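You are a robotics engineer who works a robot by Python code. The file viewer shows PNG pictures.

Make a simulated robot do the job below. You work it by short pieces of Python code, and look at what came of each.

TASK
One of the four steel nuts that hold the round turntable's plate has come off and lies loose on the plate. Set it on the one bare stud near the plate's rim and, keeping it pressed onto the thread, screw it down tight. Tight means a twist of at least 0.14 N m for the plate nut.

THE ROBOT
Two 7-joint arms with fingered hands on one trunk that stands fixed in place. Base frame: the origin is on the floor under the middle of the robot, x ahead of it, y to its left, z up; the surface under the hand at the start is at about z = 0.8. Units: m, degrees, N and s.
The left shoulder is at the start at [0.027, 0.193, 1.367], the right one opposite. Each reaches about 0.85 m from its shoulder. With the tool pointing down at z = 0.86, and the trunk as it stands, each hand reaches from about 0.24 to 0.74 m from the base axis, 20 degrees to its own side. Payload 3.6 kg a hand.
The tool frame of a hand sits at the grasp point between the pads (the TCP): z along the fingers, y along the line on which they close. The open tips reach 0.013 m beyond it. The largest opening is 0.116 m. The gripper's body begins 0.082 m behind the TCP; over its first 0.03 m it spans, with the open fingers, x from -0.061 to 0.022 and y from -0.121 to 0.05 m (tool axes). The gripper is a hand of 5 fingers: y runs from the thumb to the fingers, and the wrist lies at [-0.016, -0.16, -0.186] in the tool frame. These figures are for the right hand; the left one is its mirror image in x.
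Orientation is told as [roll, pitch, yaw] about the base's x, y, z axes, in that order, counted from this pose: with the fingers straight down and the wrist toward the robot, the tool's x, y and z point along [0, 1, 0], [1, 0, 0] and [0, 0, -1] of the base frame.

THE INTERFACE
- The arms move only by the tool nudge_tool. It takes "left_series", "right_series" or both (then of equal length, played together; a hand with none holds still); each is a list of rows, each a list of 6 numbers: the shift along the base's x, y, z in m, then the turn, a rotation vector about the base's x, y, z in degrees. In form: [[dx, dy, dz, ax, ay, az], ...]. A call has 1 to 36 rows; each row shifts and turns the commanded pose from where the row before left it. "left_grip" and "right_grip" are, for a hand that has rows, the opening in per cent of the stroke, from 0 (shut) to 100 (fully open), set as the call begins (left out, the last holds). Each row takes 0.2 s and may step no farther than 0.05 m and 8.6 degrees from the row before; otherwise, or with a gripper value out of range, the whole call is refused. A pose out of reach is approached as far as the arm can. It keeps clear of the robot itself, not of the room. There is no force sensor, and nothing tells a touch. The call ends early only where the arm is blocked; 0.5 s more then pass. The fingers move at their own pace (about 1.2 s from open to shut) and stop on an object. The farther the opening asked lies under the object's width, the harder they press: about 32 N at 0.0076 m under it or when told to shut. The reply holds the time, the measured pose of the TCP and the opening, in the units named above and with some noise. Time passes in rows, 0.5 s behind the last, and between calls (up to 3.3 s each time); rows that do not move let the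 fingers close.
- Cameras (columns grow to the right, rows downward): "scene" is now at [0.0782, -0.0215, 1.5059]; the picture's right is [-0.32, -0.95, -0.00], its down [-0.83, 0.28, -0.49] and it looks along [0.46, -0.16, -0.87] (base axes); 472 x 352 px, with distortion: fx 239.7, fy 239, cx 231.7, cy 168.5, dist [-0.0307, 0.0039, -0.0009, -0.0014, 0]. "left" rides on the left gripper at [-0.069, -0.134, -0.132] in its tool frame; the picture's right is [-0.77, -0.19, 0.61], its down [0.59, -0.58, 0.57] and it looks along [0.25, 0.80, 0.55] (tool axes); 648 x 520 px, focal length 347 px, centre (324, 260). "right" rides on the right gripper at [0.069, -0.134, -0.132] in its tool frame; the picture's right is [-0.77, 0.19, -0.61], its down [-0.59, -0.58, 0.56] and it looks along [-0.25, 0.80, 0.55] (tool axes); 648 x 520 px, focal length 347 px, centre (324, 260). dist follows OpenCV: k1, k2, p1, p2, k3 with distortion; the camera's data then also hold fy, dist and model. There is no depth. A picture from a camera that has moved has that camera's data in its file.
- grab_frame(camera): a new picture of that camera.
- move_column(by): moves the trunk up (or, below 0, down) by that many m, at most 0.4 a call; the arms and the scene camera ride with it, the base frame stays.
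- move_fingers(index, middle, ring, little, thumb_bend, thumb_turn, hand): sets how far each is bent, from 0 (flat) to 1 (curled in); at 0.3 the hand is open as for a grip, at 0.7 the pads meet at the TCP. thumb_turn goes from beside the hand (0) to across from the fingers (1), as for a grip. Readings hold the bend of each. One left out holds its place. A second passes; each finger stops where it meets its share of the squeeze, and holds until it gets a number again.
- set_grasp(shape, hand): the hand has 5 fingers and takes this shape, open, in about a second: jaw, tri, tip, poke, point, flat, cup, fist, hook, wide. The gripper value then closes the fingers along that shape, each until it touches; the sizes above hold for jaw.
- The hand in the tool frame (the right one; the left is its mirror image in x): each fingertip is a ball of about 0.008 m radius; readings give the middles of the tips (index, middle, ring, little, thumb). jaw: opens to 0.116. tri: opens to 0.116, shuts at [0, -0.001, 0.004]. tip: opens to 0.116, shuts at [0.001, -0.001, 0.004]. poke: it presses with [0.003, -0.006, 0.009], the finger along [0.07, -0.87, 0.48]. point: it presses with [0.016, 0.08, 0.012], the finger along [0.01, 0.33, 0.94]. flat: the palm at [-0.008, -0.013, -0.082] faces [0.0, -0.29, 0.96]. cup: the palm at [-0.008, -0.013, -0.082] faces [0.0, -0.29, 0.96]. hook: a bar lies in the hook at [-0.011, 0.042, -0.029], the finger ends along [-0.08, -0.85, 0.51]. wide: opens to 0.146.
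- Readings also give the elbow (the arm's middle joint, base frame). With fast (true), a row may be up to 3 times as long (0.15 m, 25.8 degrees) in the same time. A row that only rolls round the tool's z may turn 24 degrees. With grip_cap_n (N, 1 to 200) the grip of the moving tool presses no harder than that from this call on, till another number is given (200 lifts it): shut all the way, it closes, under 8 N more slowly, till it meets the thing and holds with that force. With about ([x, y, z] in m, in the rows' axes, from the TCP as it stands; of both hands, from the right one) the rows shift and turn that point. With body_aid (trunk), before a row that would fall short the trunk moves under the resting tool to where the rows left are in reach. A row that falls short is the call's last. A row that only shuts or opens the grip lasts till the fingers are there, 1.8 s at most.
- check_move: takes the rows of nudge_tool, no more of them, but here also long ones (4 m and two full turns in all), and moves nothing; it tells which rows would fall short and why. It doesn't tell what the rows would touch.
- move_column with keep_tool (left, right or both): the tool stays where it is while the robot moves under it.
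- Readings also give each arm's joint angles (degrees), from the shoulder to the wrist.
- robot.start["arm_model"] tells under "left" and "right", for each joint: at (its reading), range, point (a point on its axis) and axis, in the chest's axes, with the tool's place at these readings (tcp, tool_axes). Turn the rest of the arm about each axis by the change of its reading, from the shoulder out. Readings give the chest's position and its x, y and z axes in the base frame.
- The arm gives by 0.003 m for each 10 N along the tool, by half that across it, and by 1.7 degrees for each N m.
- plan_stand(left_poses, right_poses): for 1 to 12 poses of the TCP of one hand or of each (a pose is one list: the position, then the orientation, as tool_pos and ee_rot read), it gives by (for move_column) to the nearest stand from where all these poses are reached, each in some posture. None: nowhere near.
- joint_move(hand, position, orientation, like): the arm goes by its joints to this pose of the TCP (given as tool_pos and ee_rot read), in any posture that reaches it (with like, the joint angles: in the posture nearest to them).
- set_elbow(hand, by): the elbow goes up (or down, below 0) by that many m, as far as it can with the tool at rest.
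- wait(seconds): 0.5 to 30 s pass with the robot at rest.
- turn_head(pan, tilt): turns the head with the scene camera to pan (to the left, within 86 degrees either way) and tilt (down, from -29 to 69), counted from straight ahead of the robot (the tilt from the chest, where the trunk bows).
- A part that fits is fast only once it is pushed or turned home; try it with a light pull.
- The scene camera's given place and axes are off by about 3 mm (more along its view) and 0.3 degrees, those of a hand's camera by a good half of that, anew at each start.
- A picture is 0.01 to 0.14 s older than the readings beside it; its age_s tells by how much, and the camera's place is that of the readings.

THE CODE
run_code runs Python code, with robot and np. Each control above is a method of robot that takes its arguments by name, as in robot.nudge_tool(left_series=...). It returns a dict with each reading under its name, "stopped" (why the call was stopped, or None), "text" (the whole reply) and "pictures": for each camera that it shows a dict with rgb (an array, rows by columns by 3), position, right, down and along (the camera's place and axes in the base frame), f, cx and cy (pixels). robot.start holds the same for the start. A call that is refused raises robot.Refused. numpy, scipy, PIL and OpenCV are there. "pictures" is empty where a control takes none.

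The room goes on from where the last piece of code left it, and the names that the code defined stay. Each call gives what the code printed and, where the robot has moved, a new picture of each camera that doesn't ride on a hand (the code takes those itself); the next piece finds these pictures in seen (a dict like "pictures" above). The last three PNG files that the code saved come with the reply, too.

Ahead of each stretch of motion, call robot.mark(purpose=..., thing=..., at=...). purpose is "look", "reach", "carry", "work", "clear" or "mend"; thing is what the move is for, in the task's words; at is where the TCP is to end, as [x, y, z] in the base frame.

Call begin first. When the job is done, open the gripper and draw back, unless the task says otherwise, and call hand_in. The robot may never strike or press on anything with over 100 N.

Request:
begin()

```text
The code runs in /workdir/runs/start0.
time: 0.0
left_tool_pos: [0.4323, 0.0155, 1.0201]
left_ee_rot: [0.0, 0.0, 0.0]
left_gripper_width: 0.1157
left_shape: jaw
left_bend: [0.3, 0.3, 0.3, 0.3, 0.3, 0.98]
left_fingertips: [[-0.0089, 0.0661, 0.0051], [0.0092, 0.0656, 0.0051], [0.0282, 0.0667, 0.0001], [0.044, 0.0662, -0.0196], [-0.0005, -0.0666, 0.0033]]
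left_joint angles: [7.9, 4.8, -35.8, 124.0, -20.9, -87.8, 33.8]
left_elbow: [0.0889, 0.2001, 1.057]
right_tool_pos: [0.3145, -0.2957, 1.0154]
right_ee_rot: [-0.1, 0.0, 0.0]
right_gripper_width: 0.1157
right_shape: jaw
right_bend: [0.3, 0.3, 0.3, 0.3, 0.3, 0.98]
right_fingertips: [[0.0096, 0.0656, 0.0045], [-0.0103, 0.0656, 0.0051], [-0.0283, 0.0657, -0.0001], [-0.0445, 0.0661, -0.0194], [0.0005, -0.0673, 0.004]]
right_joint angles: [-32.3, 32.5, 10.0, 142.2, 26.7, -59.7, 13.6]
right_elbow: [-0.1254, -0.352, 1.1431]
trunk travel left (down, up): [-0.56, 0.203]
chest position: [0.0048, -0.0005, 1.3678]
chest axes: [[0.9999, -0.0002, -0.0141], [0.0002, 1.0, 0.0002], [0.0141, -0.0002, 0.9999]]
head pan, tilt: [-18.7, 60.7]
at 0 s; pictures: scene
```

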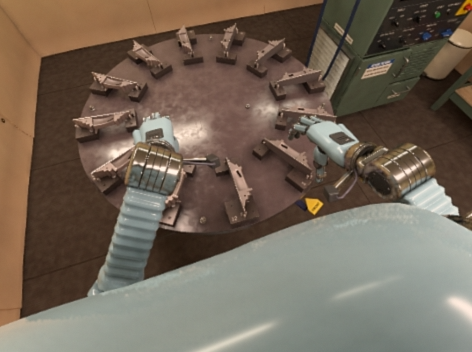

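```python
import numpy as np, cv2
from PIL import Image
print(robot.start.keys())
print(robot.start['arm_model'])
def save(name, rgb, s=1):
    im = cv2.resize(rgb, None, fx=s, fy=s, interpolation=cv2.INTER_CUBIC)
    Image.fromarray(im).save(name)
P={}
for c in ['scene','left','right']:
    r=robot.grab_frame(camera=c)
    P[c]=r['pictures'][c]
    print({k:v for k,v in P[c].items() if k!='rgb'})
    save(c+'0.png',P[c]['rgb'],3 if c=='scene' else 2)
print(r['text'])
```

```text
dict_keys(['stopped', 'text', 'time', 'left_tool_pos', 'left_ee_rot', 'left_gripper_width', 'left_shape', 'left_bend', 'left_fingertips', 'left_joint angles', 'left_elbow', 'right_tool_pos', 'right_ee_rot', 'right_gripper_width', 'right_shape', 'right_bend', 'right_fingertips', 'right_joint angles', 'right_elbow', 'trunk travel left (down, up)', 'chest position', 'chest axes', 'head pan, tilt', 'pictures', 'arm_model'])
{'left': {'at': [7.94, 4.83, -35.83, 123.98, -20.95, -87.76, 33.83], 'range': [[-66.0, 170.0], [-23.0, 147.0], [-147.0, 147.0], [2.0, 144.0], [-164.0, 164.0], [-115.0, 115.0], [-172.0, 172.0]], 'point': [[0.0198, 0.1249, 0.0], [0.0226, 0.1928, 0.0002], [0.0353, 0.2004, -0.0922], [0.0877, 0.2002, -0.3062], [0.1568, 0.1409, -0.274], [0.2696, 0.0319, -0.1567], [0.311, 0.0319, -0.1929]], 'axis': [[0.0, -0.9554, -0.2953], [0.9904, -0.0408, 0.1321], [-0.1351, -0.0812, 0.9875], [-0.6038, -0.7835, -0.147], [-0.576, 0.5563, -0.599], [-0.3669, -0.8307, -0.4187], [-0.7525, 0.0003, 0.6586]], 'slides': [False, False, False, False, False, False, False], 'tcp': [0.4323, 0.0156, -0.3407], 'tool_axes': [[0.0003, 1.0, -0.0002], [0.9999, -0.0003, 0.0141], [0.0141, -0.0002, -0.9999]]}, 'right': {'at': [-32.27, 32.47, 9.99, 142.15, 26.65, -59.68, 13.55], 'range': [[-66.0, 170.0], [-23.0, 147.0], [-147.0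, 147.0], [2.0, 144.0], [-164.0, 164.0], [-115.0, 115.0], [-172.0, 172.0]], 'point': [[0.0198, -0.1243, 0.0001], [0.0091, -0.1914, 0.0031], [-0.0391, -0.2375, -0.0626], [-0.1265, -0.3541, -0.2279], [-0.0301, -0.3512, -0.2224], [0.1525, -0.3115, -0.1639], [0.1939, -0.3115, -0.2002]], 'axis': [[0.0, -0.9553, 0.2957], [-0.8456, 0.1579, 0.5099], [-0.5149, -0.4929, -0.7013], [-0.0082, -0.8152, 0.5791], [0.9325, 0.2028, 0.2987], [0.1546, -0.972, 0.1772], [0.7524, -0.0005, -0.6587]], 'slides': [False, False, False, False, False, False, False], 'tcp': [0.3152, -0.2954, -0.348], 'tool_axes': [[-0.0002, 1.0, -0.001], [0.9999, 0.0002, 0.0139], [0.0139, -0.001, -0.9999]]}}
{'position': array([ 0.0782, -0.0215,  1.5059]), 'right': array([-3.210e-01, -9.471e-01, -2.000e-04]), 'down': array([-0.8259,  0.28  , -0.4894]), 'along': array([ 0.4636, -0.1569, -0.8721]), 'f': 239.7, 'cx': 231.7, 'cy': 168.5, 'fy': 239.0, 'dist': array([-0.0307,  0.0039, -0.0009, -0.0014,  0.    ]), 'model': 'radial', 'age_s': 0.049}
{'position': array([ 0.2978, -0.0534,  1.1531]), 'right': array([-0.1865, -0.7678, -0.613 ]), 'down': array([-0.5762,  0.5908, -0.5647]), 'along': array([ 0.7957,  0.2479, -0.5526]), 'f': 346.6, 'cx': 324.0, 'cy': 260.0, 'age_s': 0.035}
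{'position': array([ 0.1805, -0.2264,  1.1475]), 'right': array([ 0.187 , -0.7684,  0.612 ]), 'down': array([-0.576 , -0.5904, -0.5653]), 'along': array([ 0.7957, -0.2468, -0.5531]), 'f': 346.6, 'cx': 324.0, 'cy': 260.0, 'age_s': 0.022}
taken
at 0 s; pictures: scene0.png, left0.png, right0.png
```

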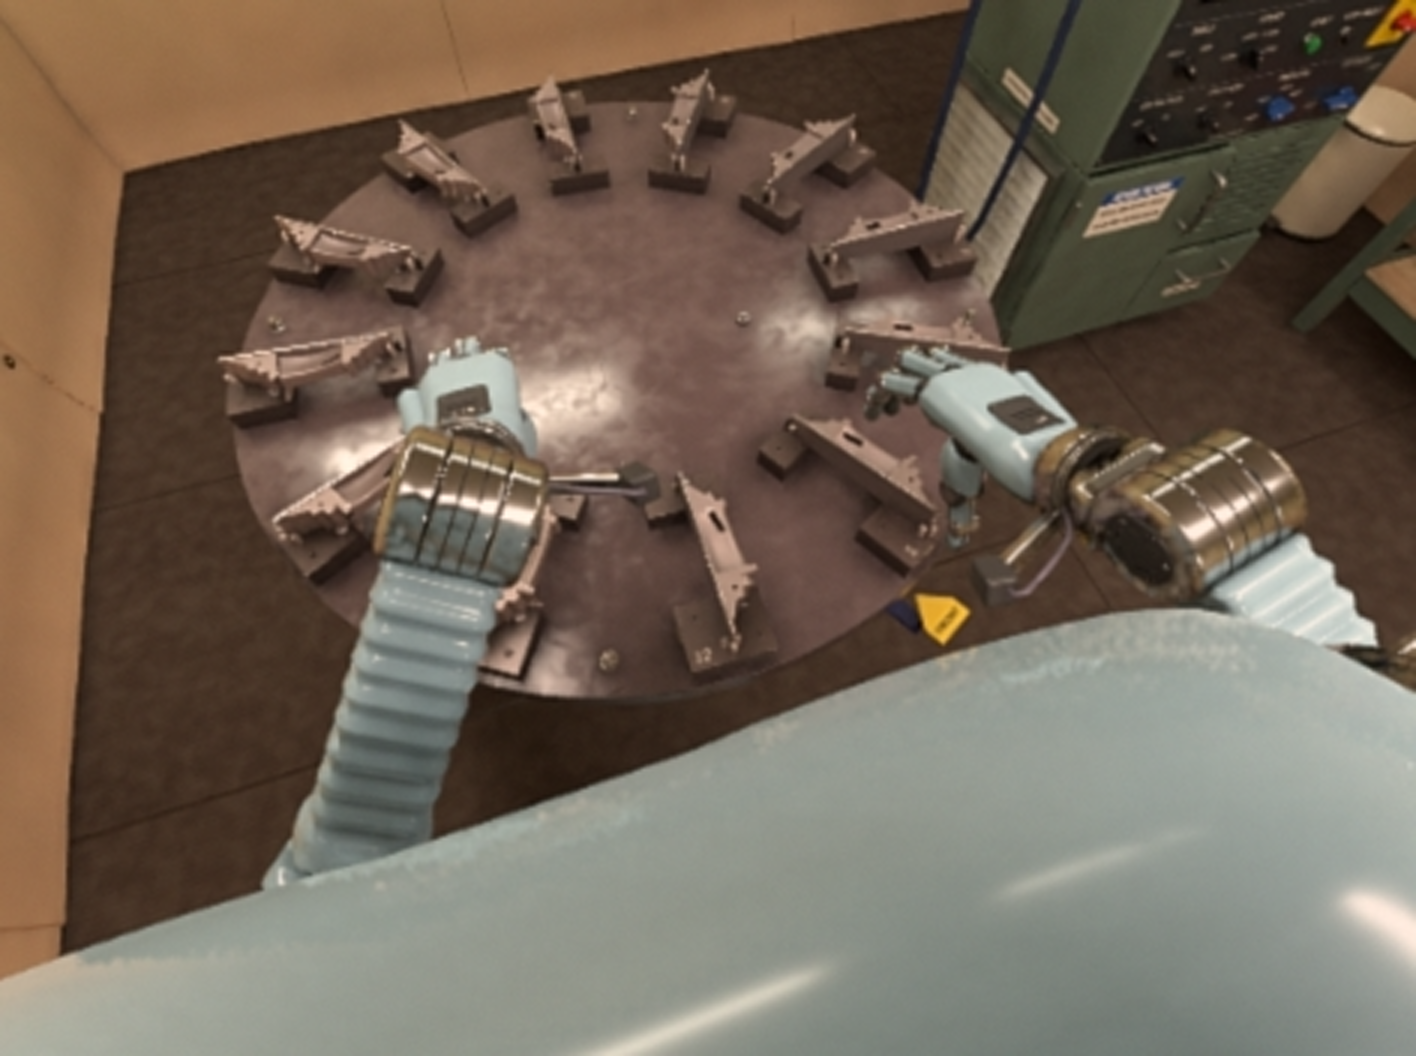

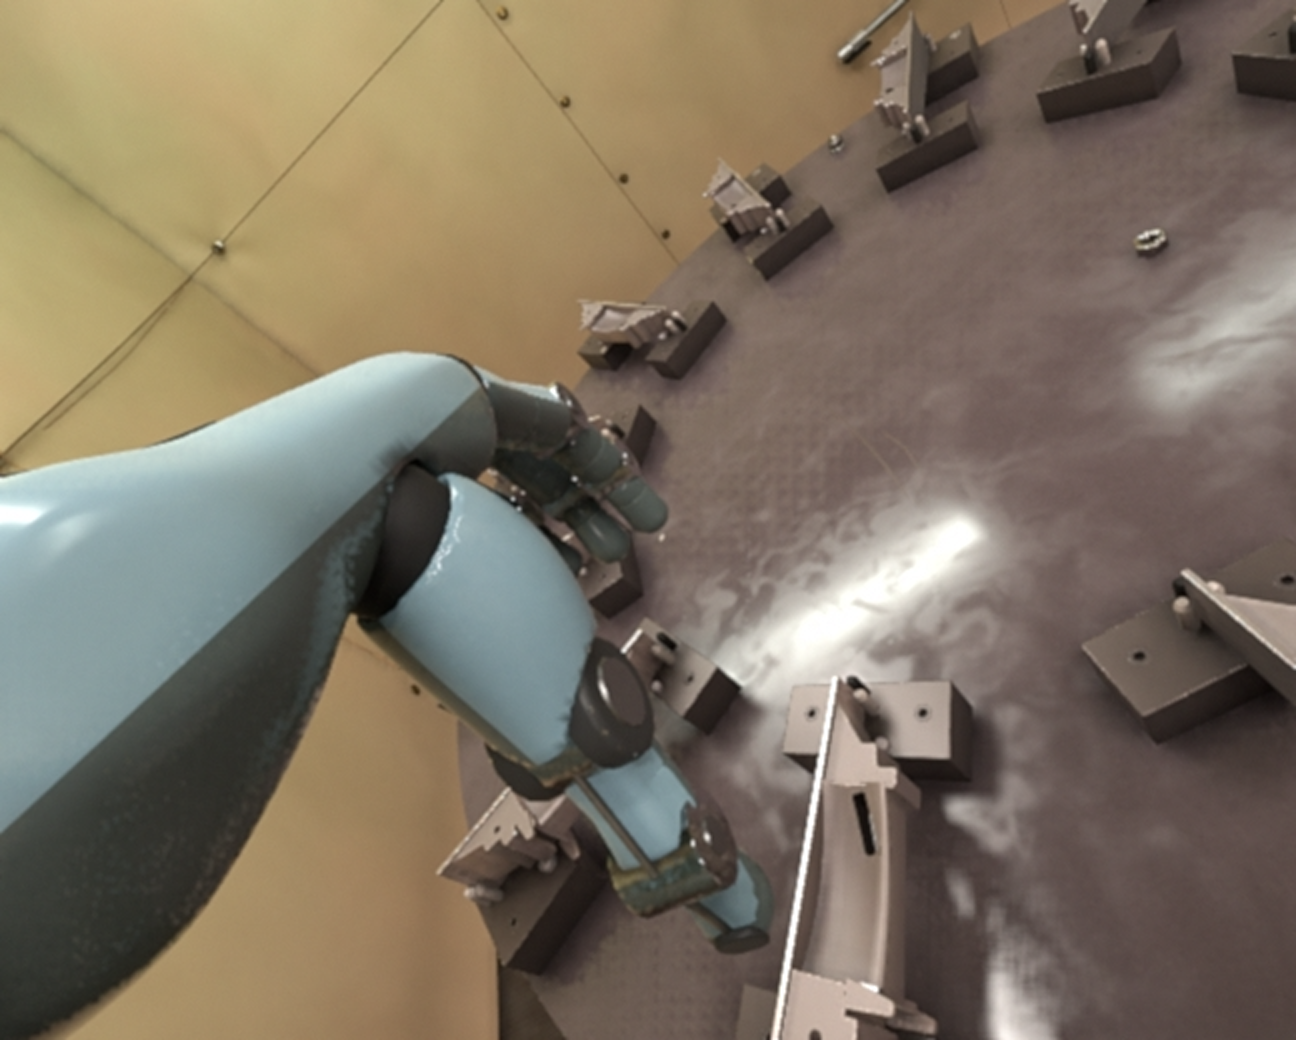

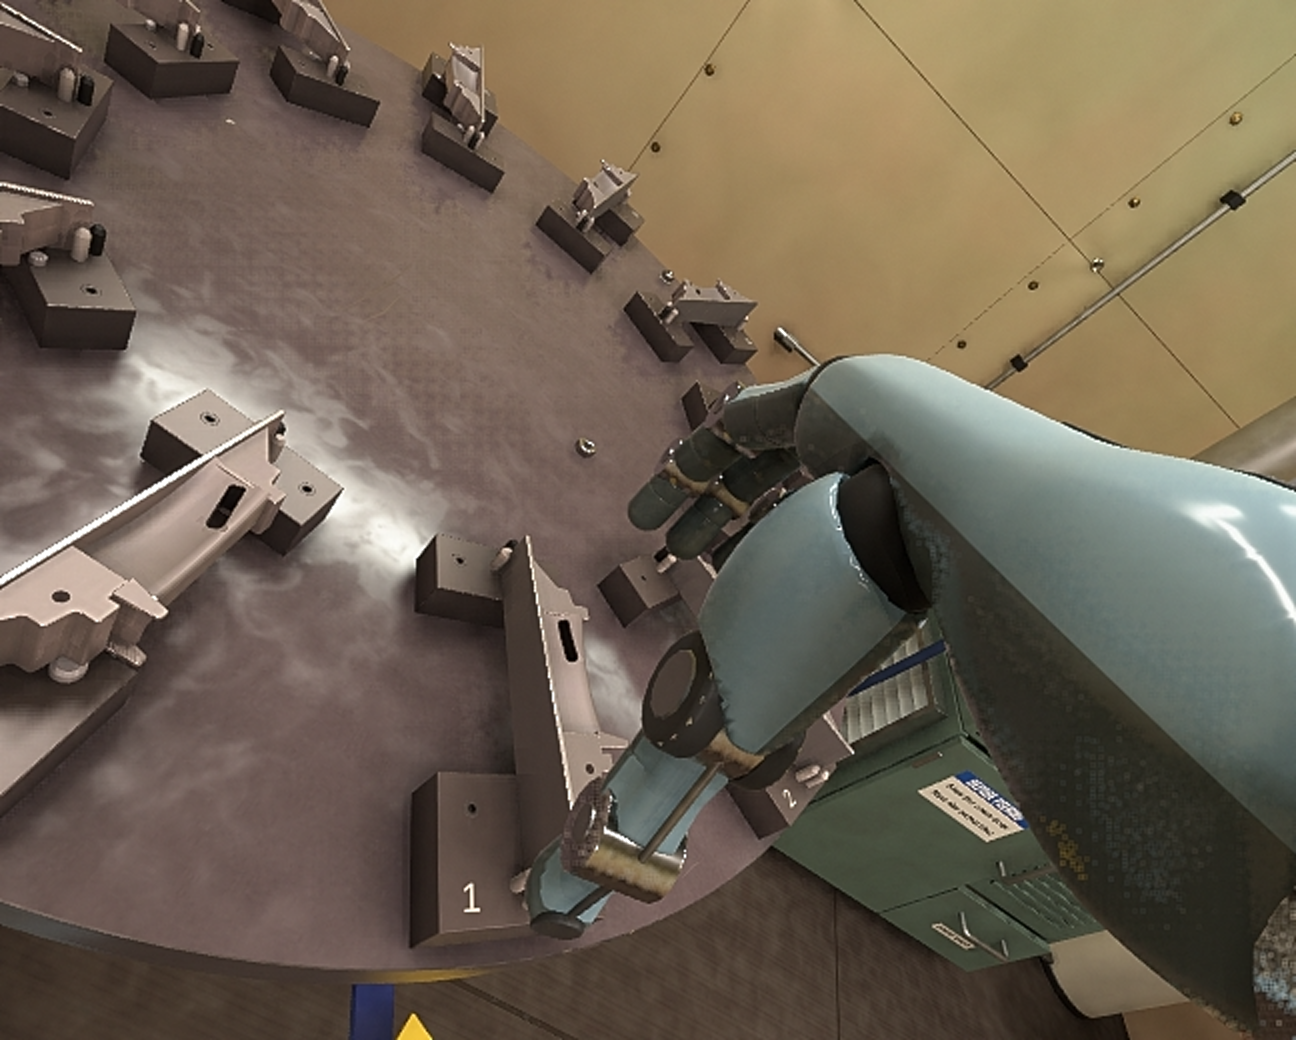

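```python
def ray(p,u,v):
    if 'dist' in p:
        K=np.array([[p['f'],0,p['cx']],[0,p['fy'],p['cy']],[0,0,1]])
        x,y=cv2.undistortPoints(np.array([[[u,v]]],float),K,np.array(p['dist'])).ravel()
    else:
        x=(u-p['cx'])/p['f']; y=(v-p['cy'])/p['f']
    d=np.array(p['right'])*x+np.array(p['down'])*y+np.array(p['along'])
    return np.array(p['position']),d/np.linalg.norm(d)
def onz(p,u,v,z):
    o,d=ray(p,u,v); return o+d*(z-o[2])/d[2]
def proj(p,X):
    X=np.atleast_2d(X)-np.array(p['position'])
    x=X@p['right'];y=X@p['down'];z=X@p['along']
    x=x/z;y=y/z
    if 'dist' in p:
        k1,k2,p1,p2,k3=p['dist'];r2=x*x+y*y
        s=1+k1*r2+k2*r2**2+k3*r2**3
        x,y=x*s+2*p1*x*y+p2*(r2+2*x*x),y*s+p1*(r2+2*y*y)+2*p2*x*y
    return np.stack([p['cx']+p['f']*x,p['cy']+p.get('fy',p['f'])*y],1).squeeze()
def tri(rays):
    A=np.zeros((3,3));b=np.zeros(3)
    for o,d in rays:
        M=np.eye(3)-np.outer(d,d);A+=M;b+=M@o
    X=np.linalg.solve(A,b)
    return X,[float(np.linalg.norm(np.cross(X-o,d))) for o,d in rays]
def crop(p,u,v,h=20,s=10):
    rgb=p['rgb'] if isinstance(p,dict) else p
    M=np.array([[1/s,0,u-h],[0,1/s,v-h]])
    return cv2.warpAffine(rgb,M,(int(2*h*s),int(2*h*s)),flags=cv2.INTER_CUBIC|cv2.WARP_INVERSE_MAP)
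def avg(c,n=8):
    ps=[robot.grab_frame(camera=c)['pictures'][c] for i in range(n)]
    p=dict(ps[-1]); p['rgb']=np.clip(np.mean([q['rgb'].astype(float) for q in ps],0),0,255).astype(np.uint8)
    for k in ['position','right','down','along']: p[k]=np.mean([q[k] for q in ps],0)
    return p
for c in P: P[c]=avg(c)
S,L,R=P['scene'],P['left'],P['right']
print('nut',tri([ray(S,742.5/3-.33,318/3-.33),ray(L,1150/2-.25,241/2-.25),ray(R,585/2-.25,447/2-.25)]))
print('far',tri([ray(S,632/3-.33,112/3-.33),ray(L,836/2-.25,144/2-.25),ray(R,668/2-.25,276/2-.25)]))
pts=[(609,660),(277,324),(632,112),(968,318),(742,318)]
for u,v in pts: print(onz(S,u/3-.33,v/3-.33,0.805))
Image.fromarray(np.vstack([np.hstack([crop(S,u/3,v/3,15,12) for u,v in pts[:4]]),np.hstack([crop(S,742/3,318/3,15,12),crop(L,575,120,15,12),crop(R,292,223,15,12),crop(L,418,72,15,12)])])).save('z.png')
```

```text
nut (array([ 0.69566937, -0.29577153,  0.81069051]), [0.0011527391348896577, 0.0007292321389252539, 0.00046706125173162166])
far (array([ 1.17388071, -0.28513355,  0.81331981]), [0.001353386269767594, 0.0011148849254266726, 0.001467078512314653])
[ 0.31156201 -0.00857517  0.805     ]
[0.88989972 0.28665911 0.805     ]
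[ 1.18670953 -0.28685799  0.805     ]
[ 0.60645047 -0.58009708  0.805     ]
[ 0.70109259 -0.29621965  0.805     ]
at 0 s; pictures: z.png
```

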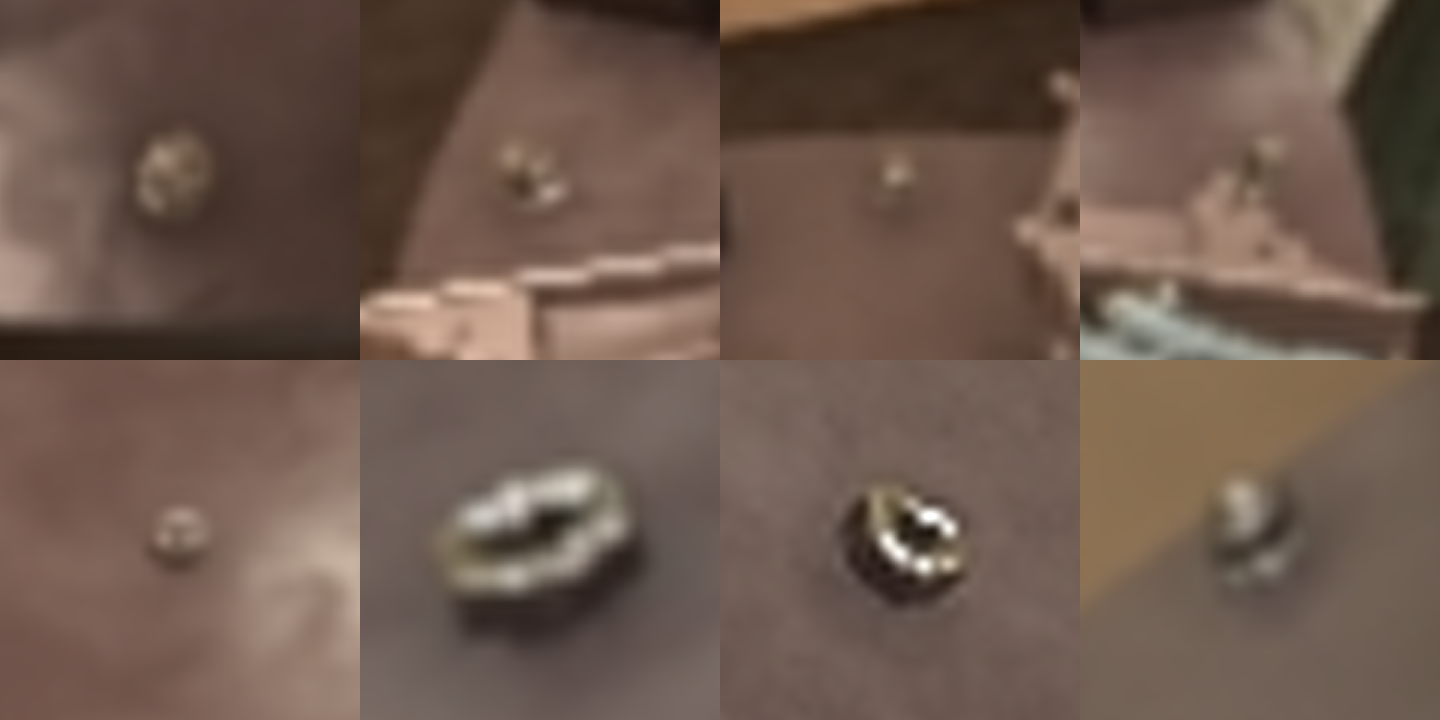

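```python
studs={'near':onz(S,609/3-.33,660/3-.33,0.812),'left':onz(S,277/3-.33,324/3-.33,0.812),'far':np.array([1.174,-0.285,0.812]),'right':onz(S,966/3-.33,321/3-.33,0.812)}
for k,X in studs.items():
    print(k,X,proj(L,X),proj(R,X))
N0=np.array([0.6957,-0.2958,0.808])
for yaw in [-30,0,30,60]:
    print(yaw, robot.plan_stand(right_poses=[[*N0,0,0,yaw]])['text'])
for nm in ['near','right']:
  for yaw in [-90,-60,-30,0,30,60,90,120,150,180]:
    print(nm,yaw, robot.plan_stand(right_poses=[[*studs[nm][:2],0.82,0,0,yaw]])['text'])
g=S['rgb'].astype(float)
tiles=[]
for k,X in studs.items():
    u,v=np.round(proj(S,X)).astype(int)
    t=g[v-8:v+9,u-8:u+9]
    t=(t-t.min())/(t.max()-t.min())*255
    tiles.append(cv2.resize(t.astype(np.uint8),None,fx=20,fy=20,interpolation=cv2.INTER_NEAREST))
Image.fromarray(np.hstack(tiles)).save('z.png')
```

```text
near [ 0.30923139 -0.00870425  0.812     ] [610.76544695 612.86328477] [-191.64895051  240.73891763]
left [0.88179314 0.28358148 0.812     ] [249.4050081 285.9750094] [ 62.49940362 -29.17707091]
far [ 1.174 -0.285  0.812] [417.52861626  72.07839594] [332.91792965 138.23302728]
right [ 0.597306   -0.56934981  0.812     ] [961.0457307  -70.22055246] [402.40043924 347.56626816]
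-30 by: -0.3
0 by: -0.3
30 by: -0.5
60 by: -0.5
near -90 by: -0.4
near -60 by: None
near -30 by: 0.0
near 0 by: 0.0
near 30 by: 0.0
near 60 by: 0.0
near 90 by: 0.0
near 120 by: -0.1
near 150 by: -0.4
near 180 by: -0.4
right -90 by: -0.5
right -60 by: -0.4
right -30 by: -0.4
right 0 by: -0.5
right 30 by: None
right 60 by: None
right 90 by: None
right 120 by: None
right 150 by: None
right 180 by: None
at 0 s; pictures: scene, z.png
```

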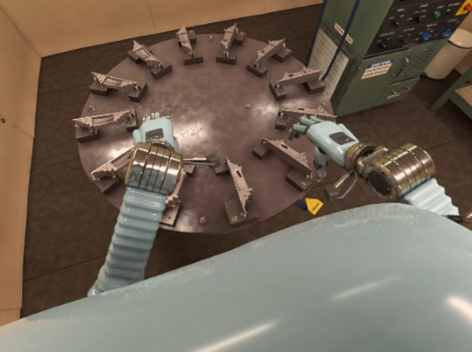

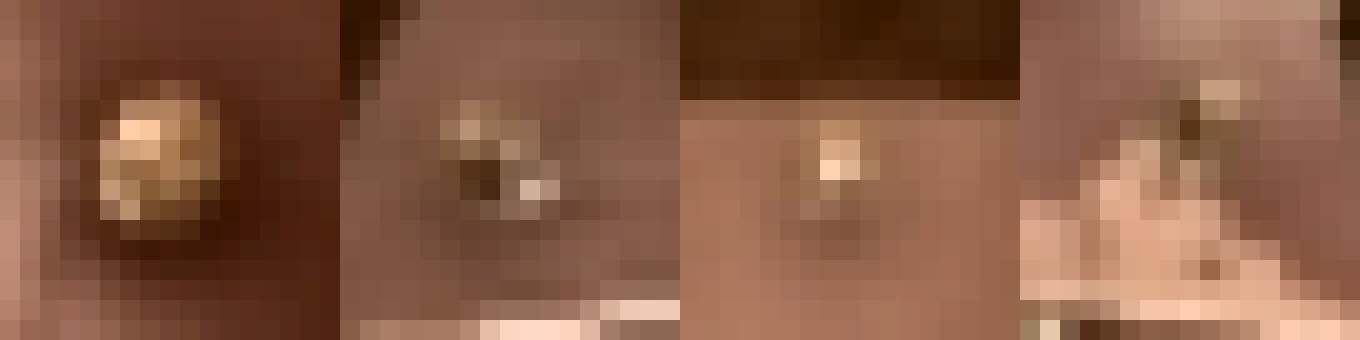

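```python
from scipy.spatial.transform import Rotation as Rot, Slerp
R0=np.array([[0,1,0],[1,0,0],[0,0,-1.]]).T
def Rm(rpy): return Rot.from_euler('xyz',rpy,degrees=True).as_matrix()@R0
def rpy_of(M): return Rot.from_matrix(M@R0.T).as_euler('xyz',degrees=True)
st=robot.start
CAM={}
for h in ['left','right']:
    M=Rm(st[h+'_ee_rot']);t=np.array(st[h+'_tool_pos']);p=P[h]
    CAM[h]={'position':M.T@(p['position']-t),**{k:M.T@p[k] for k in ['right','down','along']}}
    print(h,CAM[h])
def campose(h,pos,rpy):
    M=Rm(rpy);c=CAM[h]
    return {'position':np.array(pos)+M@c['position'],**{k:M@c[k] for k in ['right','down','along']},'f':346.6,'cx':324.,'cy':260.}
# plate rim
rim=[(232,400),(245,490),(290,560),(560,692),(660,692),(800,660),(900,597),(600,100),(790,122),(340,205),(250,330),(998,320)]
pts=np.array([onz(S,u/3-.33,v/3-.33,0.802)[:2] for u,v in rim])
A=np.c_[2*pts,np.ones(len(pts))];s=np.linalg.lstsq(A,(pts**2).sum(1),rcond=None)[0]
print('plate',s[:2],np.sqrt(s[2]+s[0]**2+s[1]**2))
for u,v in [(65,900),(90,500),(125,175),(500,92),(960,10),(1010,345),(1210,298)]: print('floor',onz(S,u/3,v/3,0))
print('fix1 tip',tri([ray(S,795/3,418/3),ray(R,527/2,538/2)]))
print('fix12 tip',tri([ray(S,680/3,475/3),ray(R,283/2,413/2),ray(L,1185/2,572/2)]))
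for f in np.linspace(0,1,6):
    pos=np.array([0.4323,0.0155,1.02])*(1-f)+f*np.array([0.31,0.28,1.02]); rp=[0,0,-45*f]
    c=campose('left',pos,rp);print(f,pos,proj(c,studs['near']),np.linalg.norm(c['position']-studs['near']))
print(robot.check_move(left_series=[[-0.12,0.265,0,0,0,-45]])['text'])
print(robot.check_move(right_series=[[0.381,0,-0.1,0,0,0],[0,0,-0.105,0,0,0]])['text'])
```

```text
left {'position': array([-0.0689, -0.1345, -0.133 ]), 'right': array([-0.7678, -0.1865,  0.613 ]), 'down': array([ 0.5908, -0.5762,  0.5647]), 'along': array([0.2479, 0.7957, 0.5526])}
right {'position': array([ 0.06906934, -0.134     , -0.13222075]), 'right': array([-0.76946697,  0.187     , -0.61065796]), 'down': array([-0.58941247, -0.576     ,  0.56632958]), 'along': array([-0.24583428,  0.7957    ,  0.5535299 ])}
plate [ 0.75090441 -0.15189309] 0.49745489163256085
floor [0.45028135 1.09776792 0.        ]
floor [1.36870772 1.10851002 0.        ]
floor [2.68477272 1.09768744 0.        ]
floor [ 2.72619115 -0.17766882  0.        ]
floor [ 2.71136962 -2.04526262  0.        ]
floor [ 1.08229076e+00 -1.28360923e+00  2.22044605e-16]
floor [ 1.05476441 -1.94804169  0.        ]
fix1 tip (array([ 0.4877748 , -0.27725454,  0.86840072]), [0.0024001060411912847, 0.0024001060411913532])
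fix12 tip (array([ 0.46269407, -0.13550789,  0.86227169]), [0.002340135480565272, 0.0020055461762042886, 0.00035024483436285847])
0.0 [0.4323 0.0155 1.02  ] [610.73956203 612.86293351] 0.3441066496262223
0.2 [0.40784 0.0684  1.02   ] [663.32436939 495.55688781] 0.3452721083667142
0.4 [0.38338 0.1213  1.02   ] [666.7087002  379.17777724] 0.36490997372812617
0.6000000000000001 [0.35892 0.1742  1.02   ] [634.32437391 287.76705237] 0.3998790454229213
0.8 [0.33446 0.2271  1.02   ] [584.09740471 227.05699992] 0.44589316146811586
1.0 [0.31 0.28 1.02] [528.65120693 192.54912114] 0.49903095457455554
every row is in reach
left fingertips at the last pose, as now bent (base frame): [[0.352, 0.227, 1.016], [0.366, 0.241, 1.016], [0.378, 0.254, 1.021], [0.39, 0.265, 1.041], [0.264, 0.328, 1.017]]
right hand would fall short: row 2 (row 2: the arm is stretched; short by 0.057 m and 0.0 degrees; the last pose is in reach with the trunk moved by -0.15 m; with body_aid the robot looks for a place from which the rows are in reach)
right fingertips at the last pose, as now bent (base frame): [[0.762, -0.287, 0.805], [0.762, -0.306, 0.805], [0.762, -0.324, 0.81], [0.762, -0.34, 0.83], [0.629, -0.296, 0.806]]
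at 0 s; pictures: scene
```

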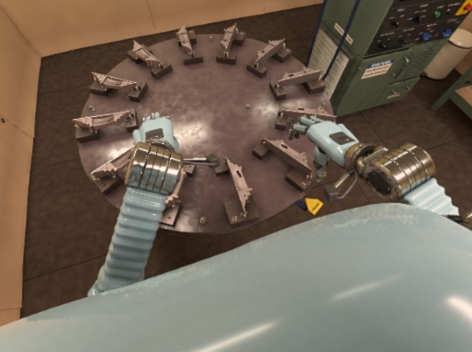

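```python
CMD={h:(np.array(st[h+'_tool_pos'],float),Rm([0,0,0])) for h in ['left','right']}
LAST={}
def seg(p0,M0,p1,M1,step=0.035,ang=7.0,ease=True,n=None):
    rv=Rot.from_matrix(M1@M0.T).as_rotvec(degrees=True);d=np.array(p1)-p0
    if n is None:
        k=1.5 if ease else 1
        n=max(1,int(np.ceil(k*max(np.linalg.norm(d)/step,np.linalg.norm(rv)/ang))))
    s=np.linspace(0,1,n+1)
    if ease: s=3*s**2-2*s**3
    return [[*(d*a),*(rv*a)] for a in np.diff(s)]
def show(r,h):
    print('t',r['time'],'stopped',r['stopped'],{k[len(h)+1:]:r[k] for k in r if k.startswith(h+'_')},'chest',r.get('chest position'))
def go(h,p1,rpy,grip=None,via=(),**kw):
    p0,M0=CMD[h];rows=[]
    sk={k:kw.pop(k) for k in ['step','ang','ease','n'] if k in kw}
    for p,a in list(via)+[(p1,rpy)]:
        M=Rm(a);rows+=seg(p0,M0,np.array(p,float),M,**sk);p0,M0=np.array(p,float),M
    a={h+'_series':[[float(x) for x in r] for r in rows]}
    if grip is not None:a[h+'_grip']=grip
    r=robot.nudge_tool(**a,**kw);CMD[h]=(p0,M0);LAST['r']=r;show(r,h);return r
robot.mark(purpose='clear',thing='left hand out of the work space over the plate, camera toward the near stud',at=[0.30,0.28,1.02])
r=go('left',[0.30,0.28,1.02],[0,0,-45],step=0.045,ang=8)
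print(r['text'])
L1=avg('left');S1=avg('scene')
u,v=proj(L1,studs['near'])
save('a.png',L1['rgb'],2);Image.fromarray(crop(L1,u,v,30,12)).save('z.png')
```

```text
t 2.5 stopped None {'tool_pos': [0.2985, 0.282, 1.0216], 'ee_rot': [0.1, -0.2, -45.2], 'gripper_width': 0.1157, 'shape': 'jaw', 'bend': [0.3, 0.3, 0.3, 0.3, 0.3, 0.98], 'fingertips': [[-0.0089, 0.0661, 0.0051], [0.0092, 0.0656, 0.0051], [0.0282, 0.0667, 0.0001], [0.044, 0.0662, -0.0196], [-0.0005, -0.0666, 0.0033]], 'joint angles': [-37.0, 77.7, 4.9, 125.6, 99.9, -27.2, -45.6], 'elbow': [-0.0559, 0.4931, 1.3212]} chest [0.005, -0.0002, 1.3673]
time: 2.5
left_tool_pos: [0.2985, 0.282, 1.0216]
left_ee_rot: [0.1, -0.2, -45.2]
left_gripper_width: 0.1157
left_shape: jaw
left_bend: [0.3, 0.3, 0.3, 0.3, 0.3, 0.98]
left_fingertips: [[-0.0089, 0.0661, 0.0051], [0.0092, 0.0656, 0.0051], [0.0282, 0.0667, 0.0001], [0.044, 0.0662, -0.0196], [-0.0005, -0.0666, 0.0033]]
left_joint angles: [-37.0, 77.7, 4.9, 125.6, 99.9, -27.2, -45.6]
left_elbow: [-0.0559, 0.4931, 1.3212]
right_tool_pos: [0.3147, -0.2957, 1.0153]
right_ee_rot: [-0.1, 0.0, 0.0]
right_gripper_width: 0.1157
right_shape: jaw
right_bend: [0.3, 0.3, 0.3, 0.3, 0.3, 0.98]
right_fingertips: [[0.0096, 0.0656, 0.0045], [-0.0103, 0.0656, 0.0051], [-0.0283, 0.0657, -0.0001], [-0.0445, 0.0661, -0.0194], [0.0005, -0.0673, 0.004]]
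right_joint angles: [-32.2, 32.5, 10.1, 142.2, 26.8, -59.7, 13.6]
right_elbow: [-0.1251, -0.3554, 1.1397]
left joints allow a turn about the tool's z of: [250.0, 0.0]
trunk travel left (down, up): [-0.56, 0.203]
chest position: [0.005, -0.0002, 1.3673]
chest axes: [[0.9999, -0.0001, -0.0142], [0.0001, 1.0, 0.0], [0.0142, 0.0, 0.9999]]
head pan, tilt: [-18.7, 60.7]
at 2 s; pictures: scene, a.png, z.png
```

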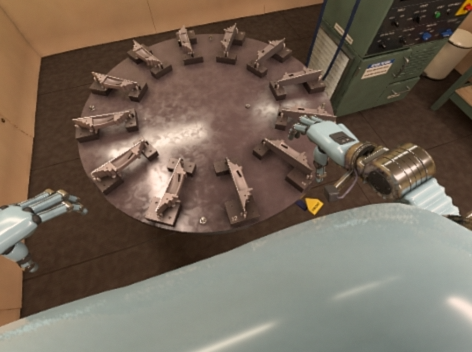

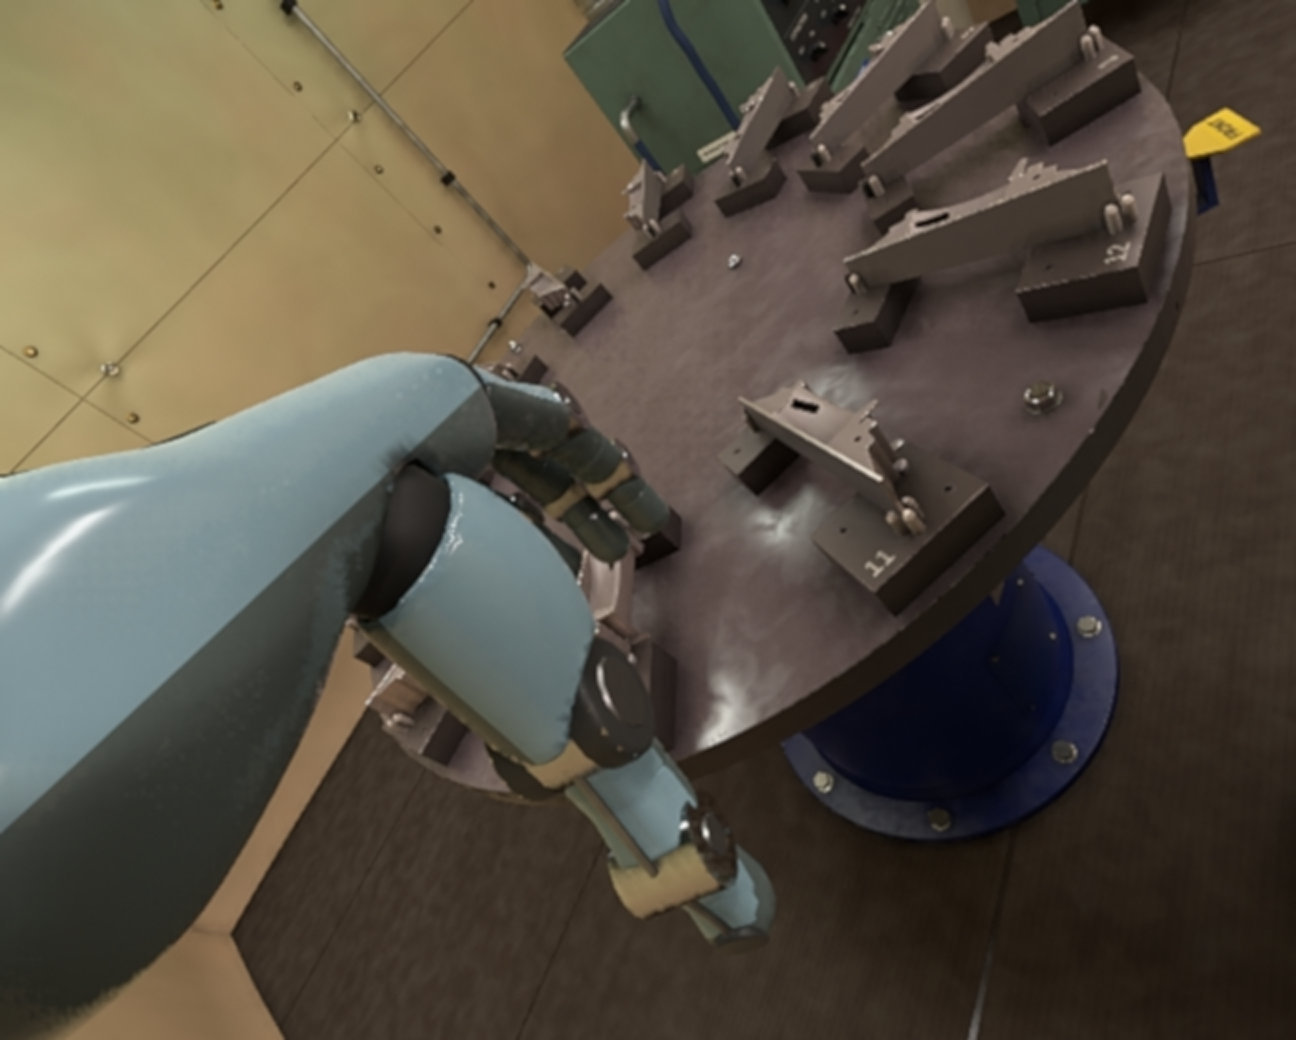

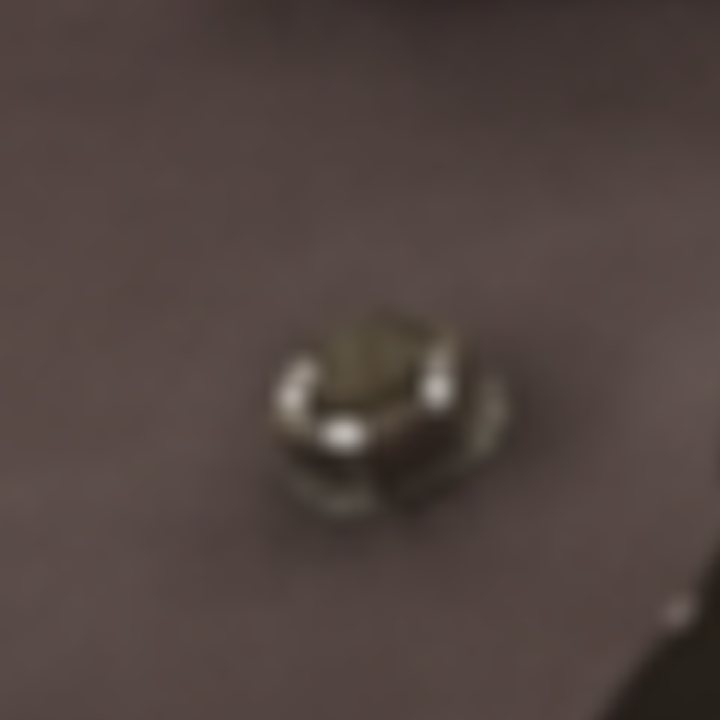

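```python
print('near',tri([ray(S1,202.9,219.6),ray(L1,u+0.7,v+1.5)]))
print('nut',tri([ray(S,742.5/3-.33,318/3-.33),ray(L,1150/2-.25,241/2-.25),ray(R,585/2-.25,447/2-.25),ray(L1,734/2-.25,261/2-.25)]))
for yaw in range(-130,51,10):
    d=np.array([0.597,-0.569,0.82])-CMD['right'][0]
    t=robot.check_move(right_series=[[*d,0,0,yaw]])['text']
    print(yaw,t.split('\n')[0][:260])
tl=[]
for k,X in studs.items():
    for p in [S1,L,R,L1]:
        uu,vv=proj(p,X)
        tl.append(crop(p,uu,vv,12,12))
Image.fromarray(np.vstack([np.hstack(tl[i*4:i*4+4]) for i in range(4)])).save('z.png')
save('a.png',S1['rgb'][20:250,60:350],5)
```

```text
near (array([ 0.30978799, -0.00917435,  0.80873777]), [0.00034645693614348237, 0.00034645693614356065])
nut (array([ 0.69749015, -0.29644366,  0.80876924]), [0.0010465905710873307, 0.0012696603439048962, 0.0004733908133476556, 0.0008667287502260263])
-130 right hand would fall short: row 1 (row 1: the arm is stretched; short by 0.111 m and 32.0 degrees; the last pose is in reach with the trunk moved by -0.4 m; with body_aid the robot looks for a place from which the rows are in reach)
-120 right hand would fall short: row 1 (row 1: the arm is stretched; short by 0.1 m and 27.0 degrees; the last pose is in reach with the trunk moved by -0.45 m; with body_aid the robot looks for a place from which the rows are in reach)
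-110 right hand would fall short: row 1 (row 1: the arm is stretched; short by 0.088 m and 22.0 degrees; the last pose is in reach with the trunk moved by -0.4 m; with body_aid the robot looks for a place from which the rows are in reach)
-100 right hand would fall short: row 1 (row 1: the arm is stretched; short by 0.078 m and 18.0 degrees; the last pose is in reach with the trunk moved by -0.3 m; with body_aid the robot looks for a place from which the rows are in reach)
-90 right hand would fall short: row 1 (row 1: the arm is stretched; short by 0.065 m and 13.0 degrees; the last pose is in reach with the trunk moved by -0.25 m; with body_aid the robot looks for a place from which the rows are in reach)
-80 right hand would fall short: row 1 (row 1: the arm is stretched; short by 0.055 m and 10.0 degrees; the last pose is in reach with the trunk moved by -0.2 m; with body_aid the robot looks for a place from which the rows are in reach)
-70 right hand would fall short: row 1 (row 1: the arm is stretched; short by 0.045 m and 7.0 degrees; the last pose is in reach with the trunk moved by -0.2 m; with body_aid the robot looks for a place from which the rows are in reach)
-60 right hand would fall short: row 1 (row 1: the arm is stretched; short by 0.038 m and 5.0 degrees; the last pose is in reach with the trunk moved by -0.15 m; with body_aid the robot looks for a place from which the rows are in reach)
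-50 right hand would fall short: row 1 (row 1: the arm is stretched; short by 0.032 m and 3.0 degrees; the last pose is in reach with the trunk moved by -0.15 m; with body_aid the robot looks for a place from which the rows are in reach)
-40 right hand would fall short: row 1 (row 1: the arm is stretched; short by 0.031 m and 3.0 degrees; the last pose is in reach with the trunk moved by -0.15 m; with body_aid the robot looks for a place from which the rows are in reach)
-30 right hand would fall short: row 1 (row 1: the arm is stretched; short by 0.035 m and 2.0 degrees; the last pose is in reach with the trunk moved by -0.15 m; with body_aid the robot looks for a place from which the rows are in reach)
-20 right hand would fall short: row 1 (row 1: the arm is stretched; short by 0.044 m and 2.0 degrees; the last pose is in reach with the trunk moved by -0.15 m; with body_aid the robot looks for a place from which the rows are in reach)
-10 right hand would fall short: row 1 (row 1: the arm is stretched; short by 0.055 m and 1.0 degrees; the last pose is in reach with the trunk moved by -0.2 m; with body_aid the robot looks for a place from which the rows are in reach)
0 right hand would fall short: row 1 (row 1: the arm is stretched; short by 0.069 m and 0.0 degrees; the last pose is in reach with the trunk moved by -0.25 m; with body_aid the robot looks for a place from which the rows are in reach)
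10 right hand would fall short: row 1 (row 1: the arm is stretched; short by 0.084 m and 2.0 degrees; the last pose is in reach with the trunk moved by -0.3 m; with body_aid the robot looks for a place from which the rows are in reach)
20 right hand would fall short: row 1 (row 1: the arm is stretched; short by 0.099 m and 4.0 degrees; the last pose is in reach with the trunk moved by -0.35 m; with body_aid the robot looks for a place from which the rows are in reach)
30 right hand would fall short: row 1 (row 1: the arm is stretched; short by 0.115 m and 8.0 degrees; the last pose is in reach with the trunk moved by -0.3 m; with body_aid the robot looks for a place from which the rows are in reach)
40 right hand would fall short: row 1 (row 1: the arm is stretched; short by 0.129 m and 12.0 degrees; the last pose is in reach with the trunk moved by -0.45 m; with body_aid the robot looks for a place from which the rows are in reach)
50 right hand would fall short: row 1 (row 1: the arm is stretched; short by 0.143 m and 16.0 degrees; no clear posture reaches the last pose from here; with body_aid the robot looks for a place from which the rows are in reach)
at 2 s; pictures: scene, z.png, a.png
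```

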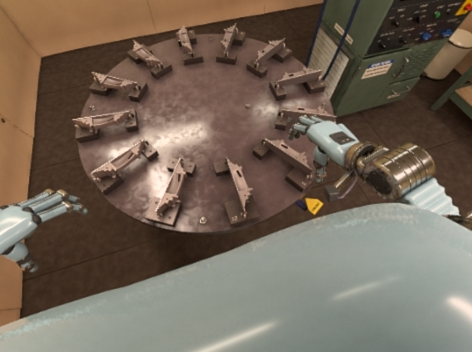

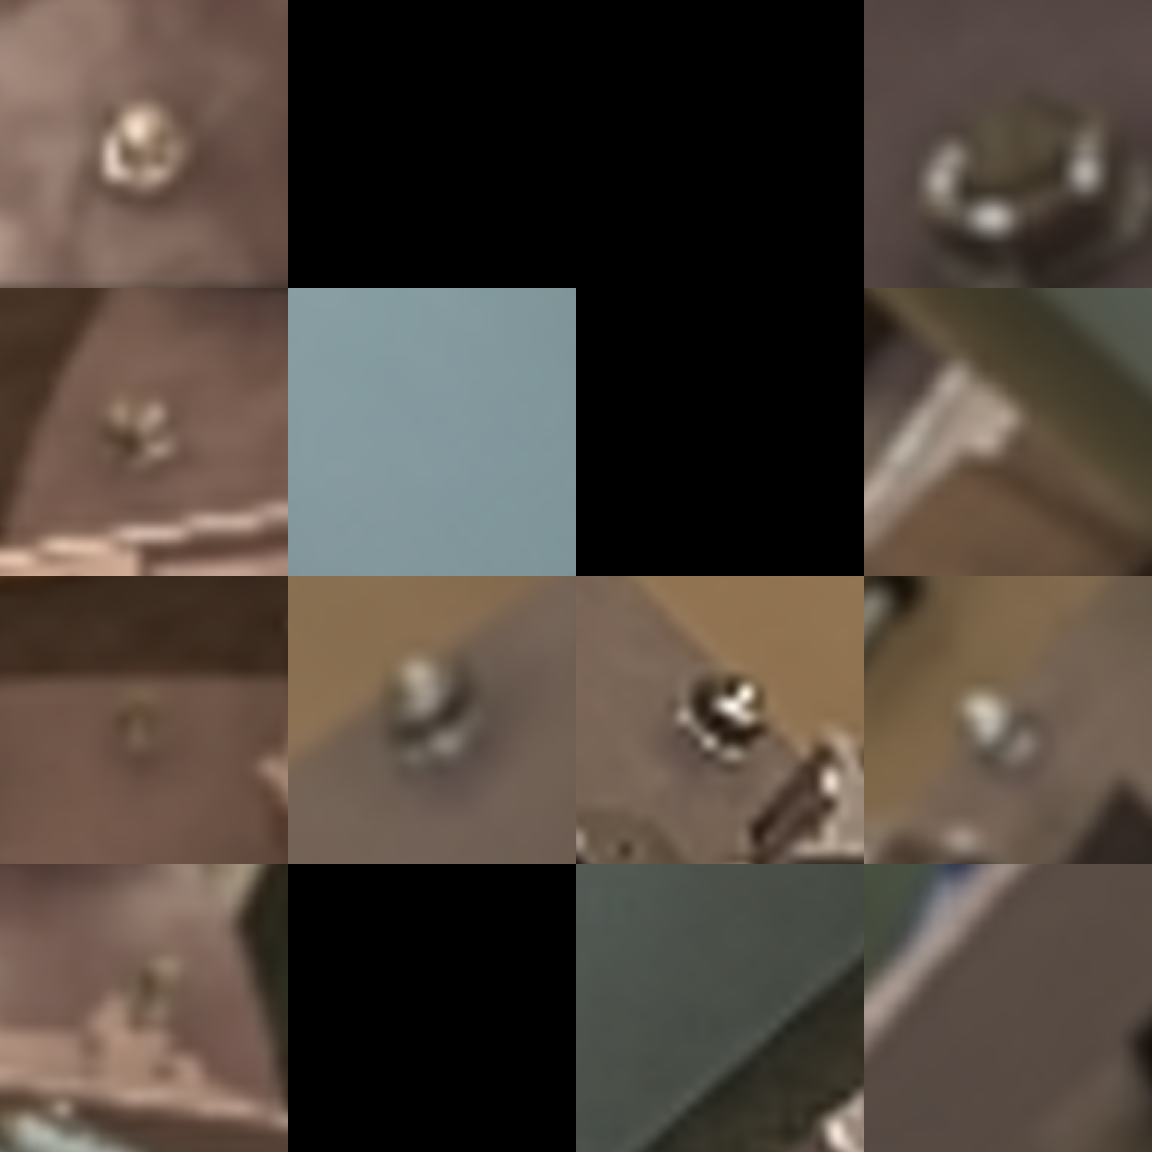

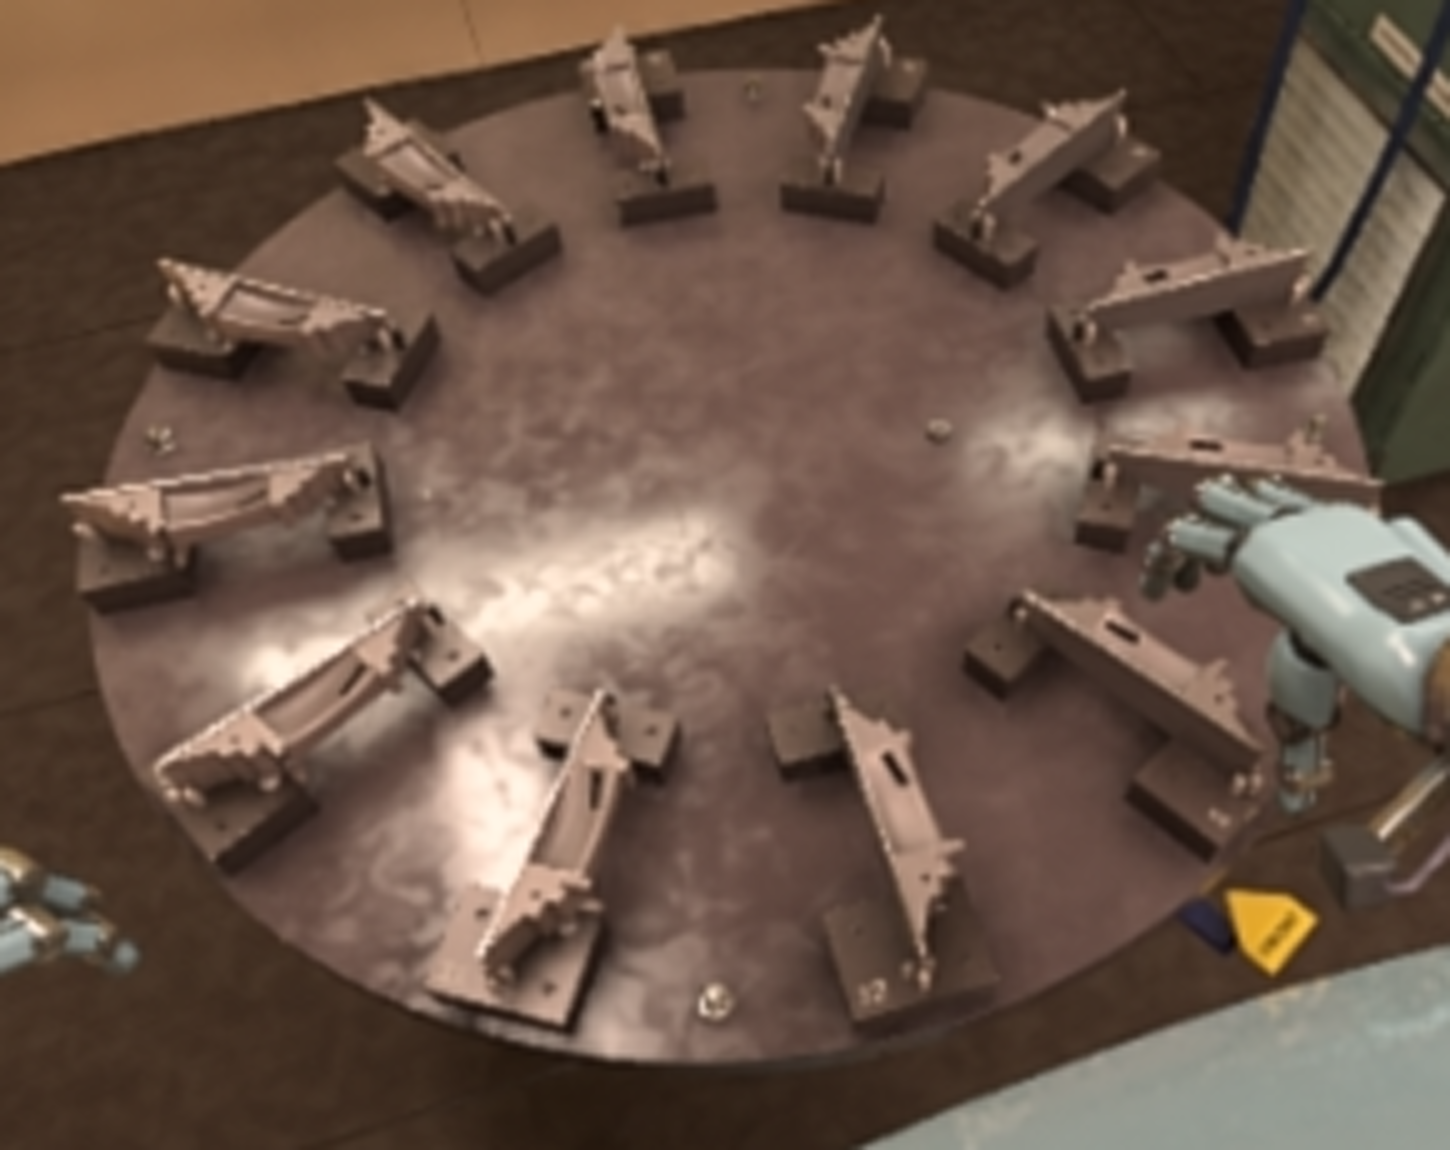

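```python
def s5(u,v): return ray(S1,u/5+60-.4,v/5+20-.4)
def h2(p,u,v): return ray(p,u/2-.25,v/2-.25)
C=np.array([0.742,-0.147]);NS=np.array([0.3098,-0.0092])
def rot90(X):
    d=X[:2]-C; return np.array([C[0]-d[1],C[1]+d[0],X[2]])
RS=rot90(np.array([*NS,0.8]));print(RS)
F={'12 outer top':[s5(921,945),h2(L1,1107,161)],'12 inner top':[s5(835,687),h2(L1,846,261),h2(R,283,413),h2(L,1185,572)],
'12 lug':[s5(960,845),h2(L1,1022,162),h2(R,165,612)],
'12 block outer-left top':[s5(858,1020),h2(L1,1140,270)],'12 block inner-left top':[s5(820,905),h2(L1,1017,290)],
'11 outer top':[s5(478,955),h2(L1,885,482)],'11 inner top':[s5(603,688),h2(L1,740,400),h2(L,836,680)],
'11 lug':[s5(597,880),h2(L1,877,402),h2(L,935,1025)],
'11 block outer-right':[s5(572,1020),h2(L1,990,485)],'11 inner block corner':[s5(680,725),h2(L,950,682)]}
for k,v_ in F.items():
    X,e=tri(v_); Y=rot90(X)-np.array([*RS[:2],0]);print(k,X.round(3),np.round(e,4),'rel right stud',Y.round(3),'r',np.hypot(*Y[:2]).round(3),'dir',np.degrees(np.arctan2(Y[1],Y[0])).round())
print('block bottom',tri([s5(860,1035),h2(L1,1146,300)]), tri([h2(L,972,780),s5(660,782)]))
save('a.png',L1['rgb'][50:330,340:620],5)
```

```text
[ 0.6042 -0.5792  0.8   ]
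12 outer top [ 0.277 -0.125  0.878] [0.0037 0.0037] rel right stud [ 0.116 -0.033  0.878] r 0.12 dir -16.0
12 inner top [ 0.464 -0.136  0.862] [0.0011 0.0015 0.0011 0.0004] rel right stud [0.127 0.154 0.862] r 0.2 dir 51.0
12 lug [ 0.333 -0.17   0.871] [0.0015 0.0018 0.0019] rel right stud [0.161 0.024 0.871] r 0.163 dir 8.0
12 block outer-left top [ 0.264 -0.084  0.825] [0.0025 0.0025] rel right stud [ 0.074 -0.045  0.825] r 0.087 dir -31.0
12 block inner-left top [ 0.334 -0.084  0.832] [0.0043 0.0043] rel right stud [0.075 0.025 0.832] r 0.079 dir 18.0
11 outer top [0.352 0.107 0.873] [0.0027 0.0027] rel right stud [-0.116  0.043  0.873] r 0.124 dir 160.0
11 inner top [0.51  0.006 0.861] [0.0023 0.0006 0.002 ] rel right stud [-0.015  0.201  0.861] r 0.201 dir 94.0
11 lug [0.376 0.035 0.866] [0.0051 0.0034 0.0082] rel right stud [-0.044  0.067  0.866] r 0.08 dir 124.0
11 block outer-right [0.319 0.073 0.822] [0.0017 0.0017] rel right stud [-0.082  0.009  0.822] r 0.083 dir 173.0
11 inner block corner [ 0.49  -0.036  0.833] [0.0026 0.0026] rel right stud [0.027 0.181 0.833] r 0.183 dir 82.0
block bottom (array([ 0.26416595, -0.08413032,  0.80025398]), [0.000707938168011711, 0.0007079381680118052]) (array([ 0.46416116, -0.01476005,  0.80381889]), [0.00274767600427083, 0.0027476760042708568])
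at 2 s; pictures: a.png
```

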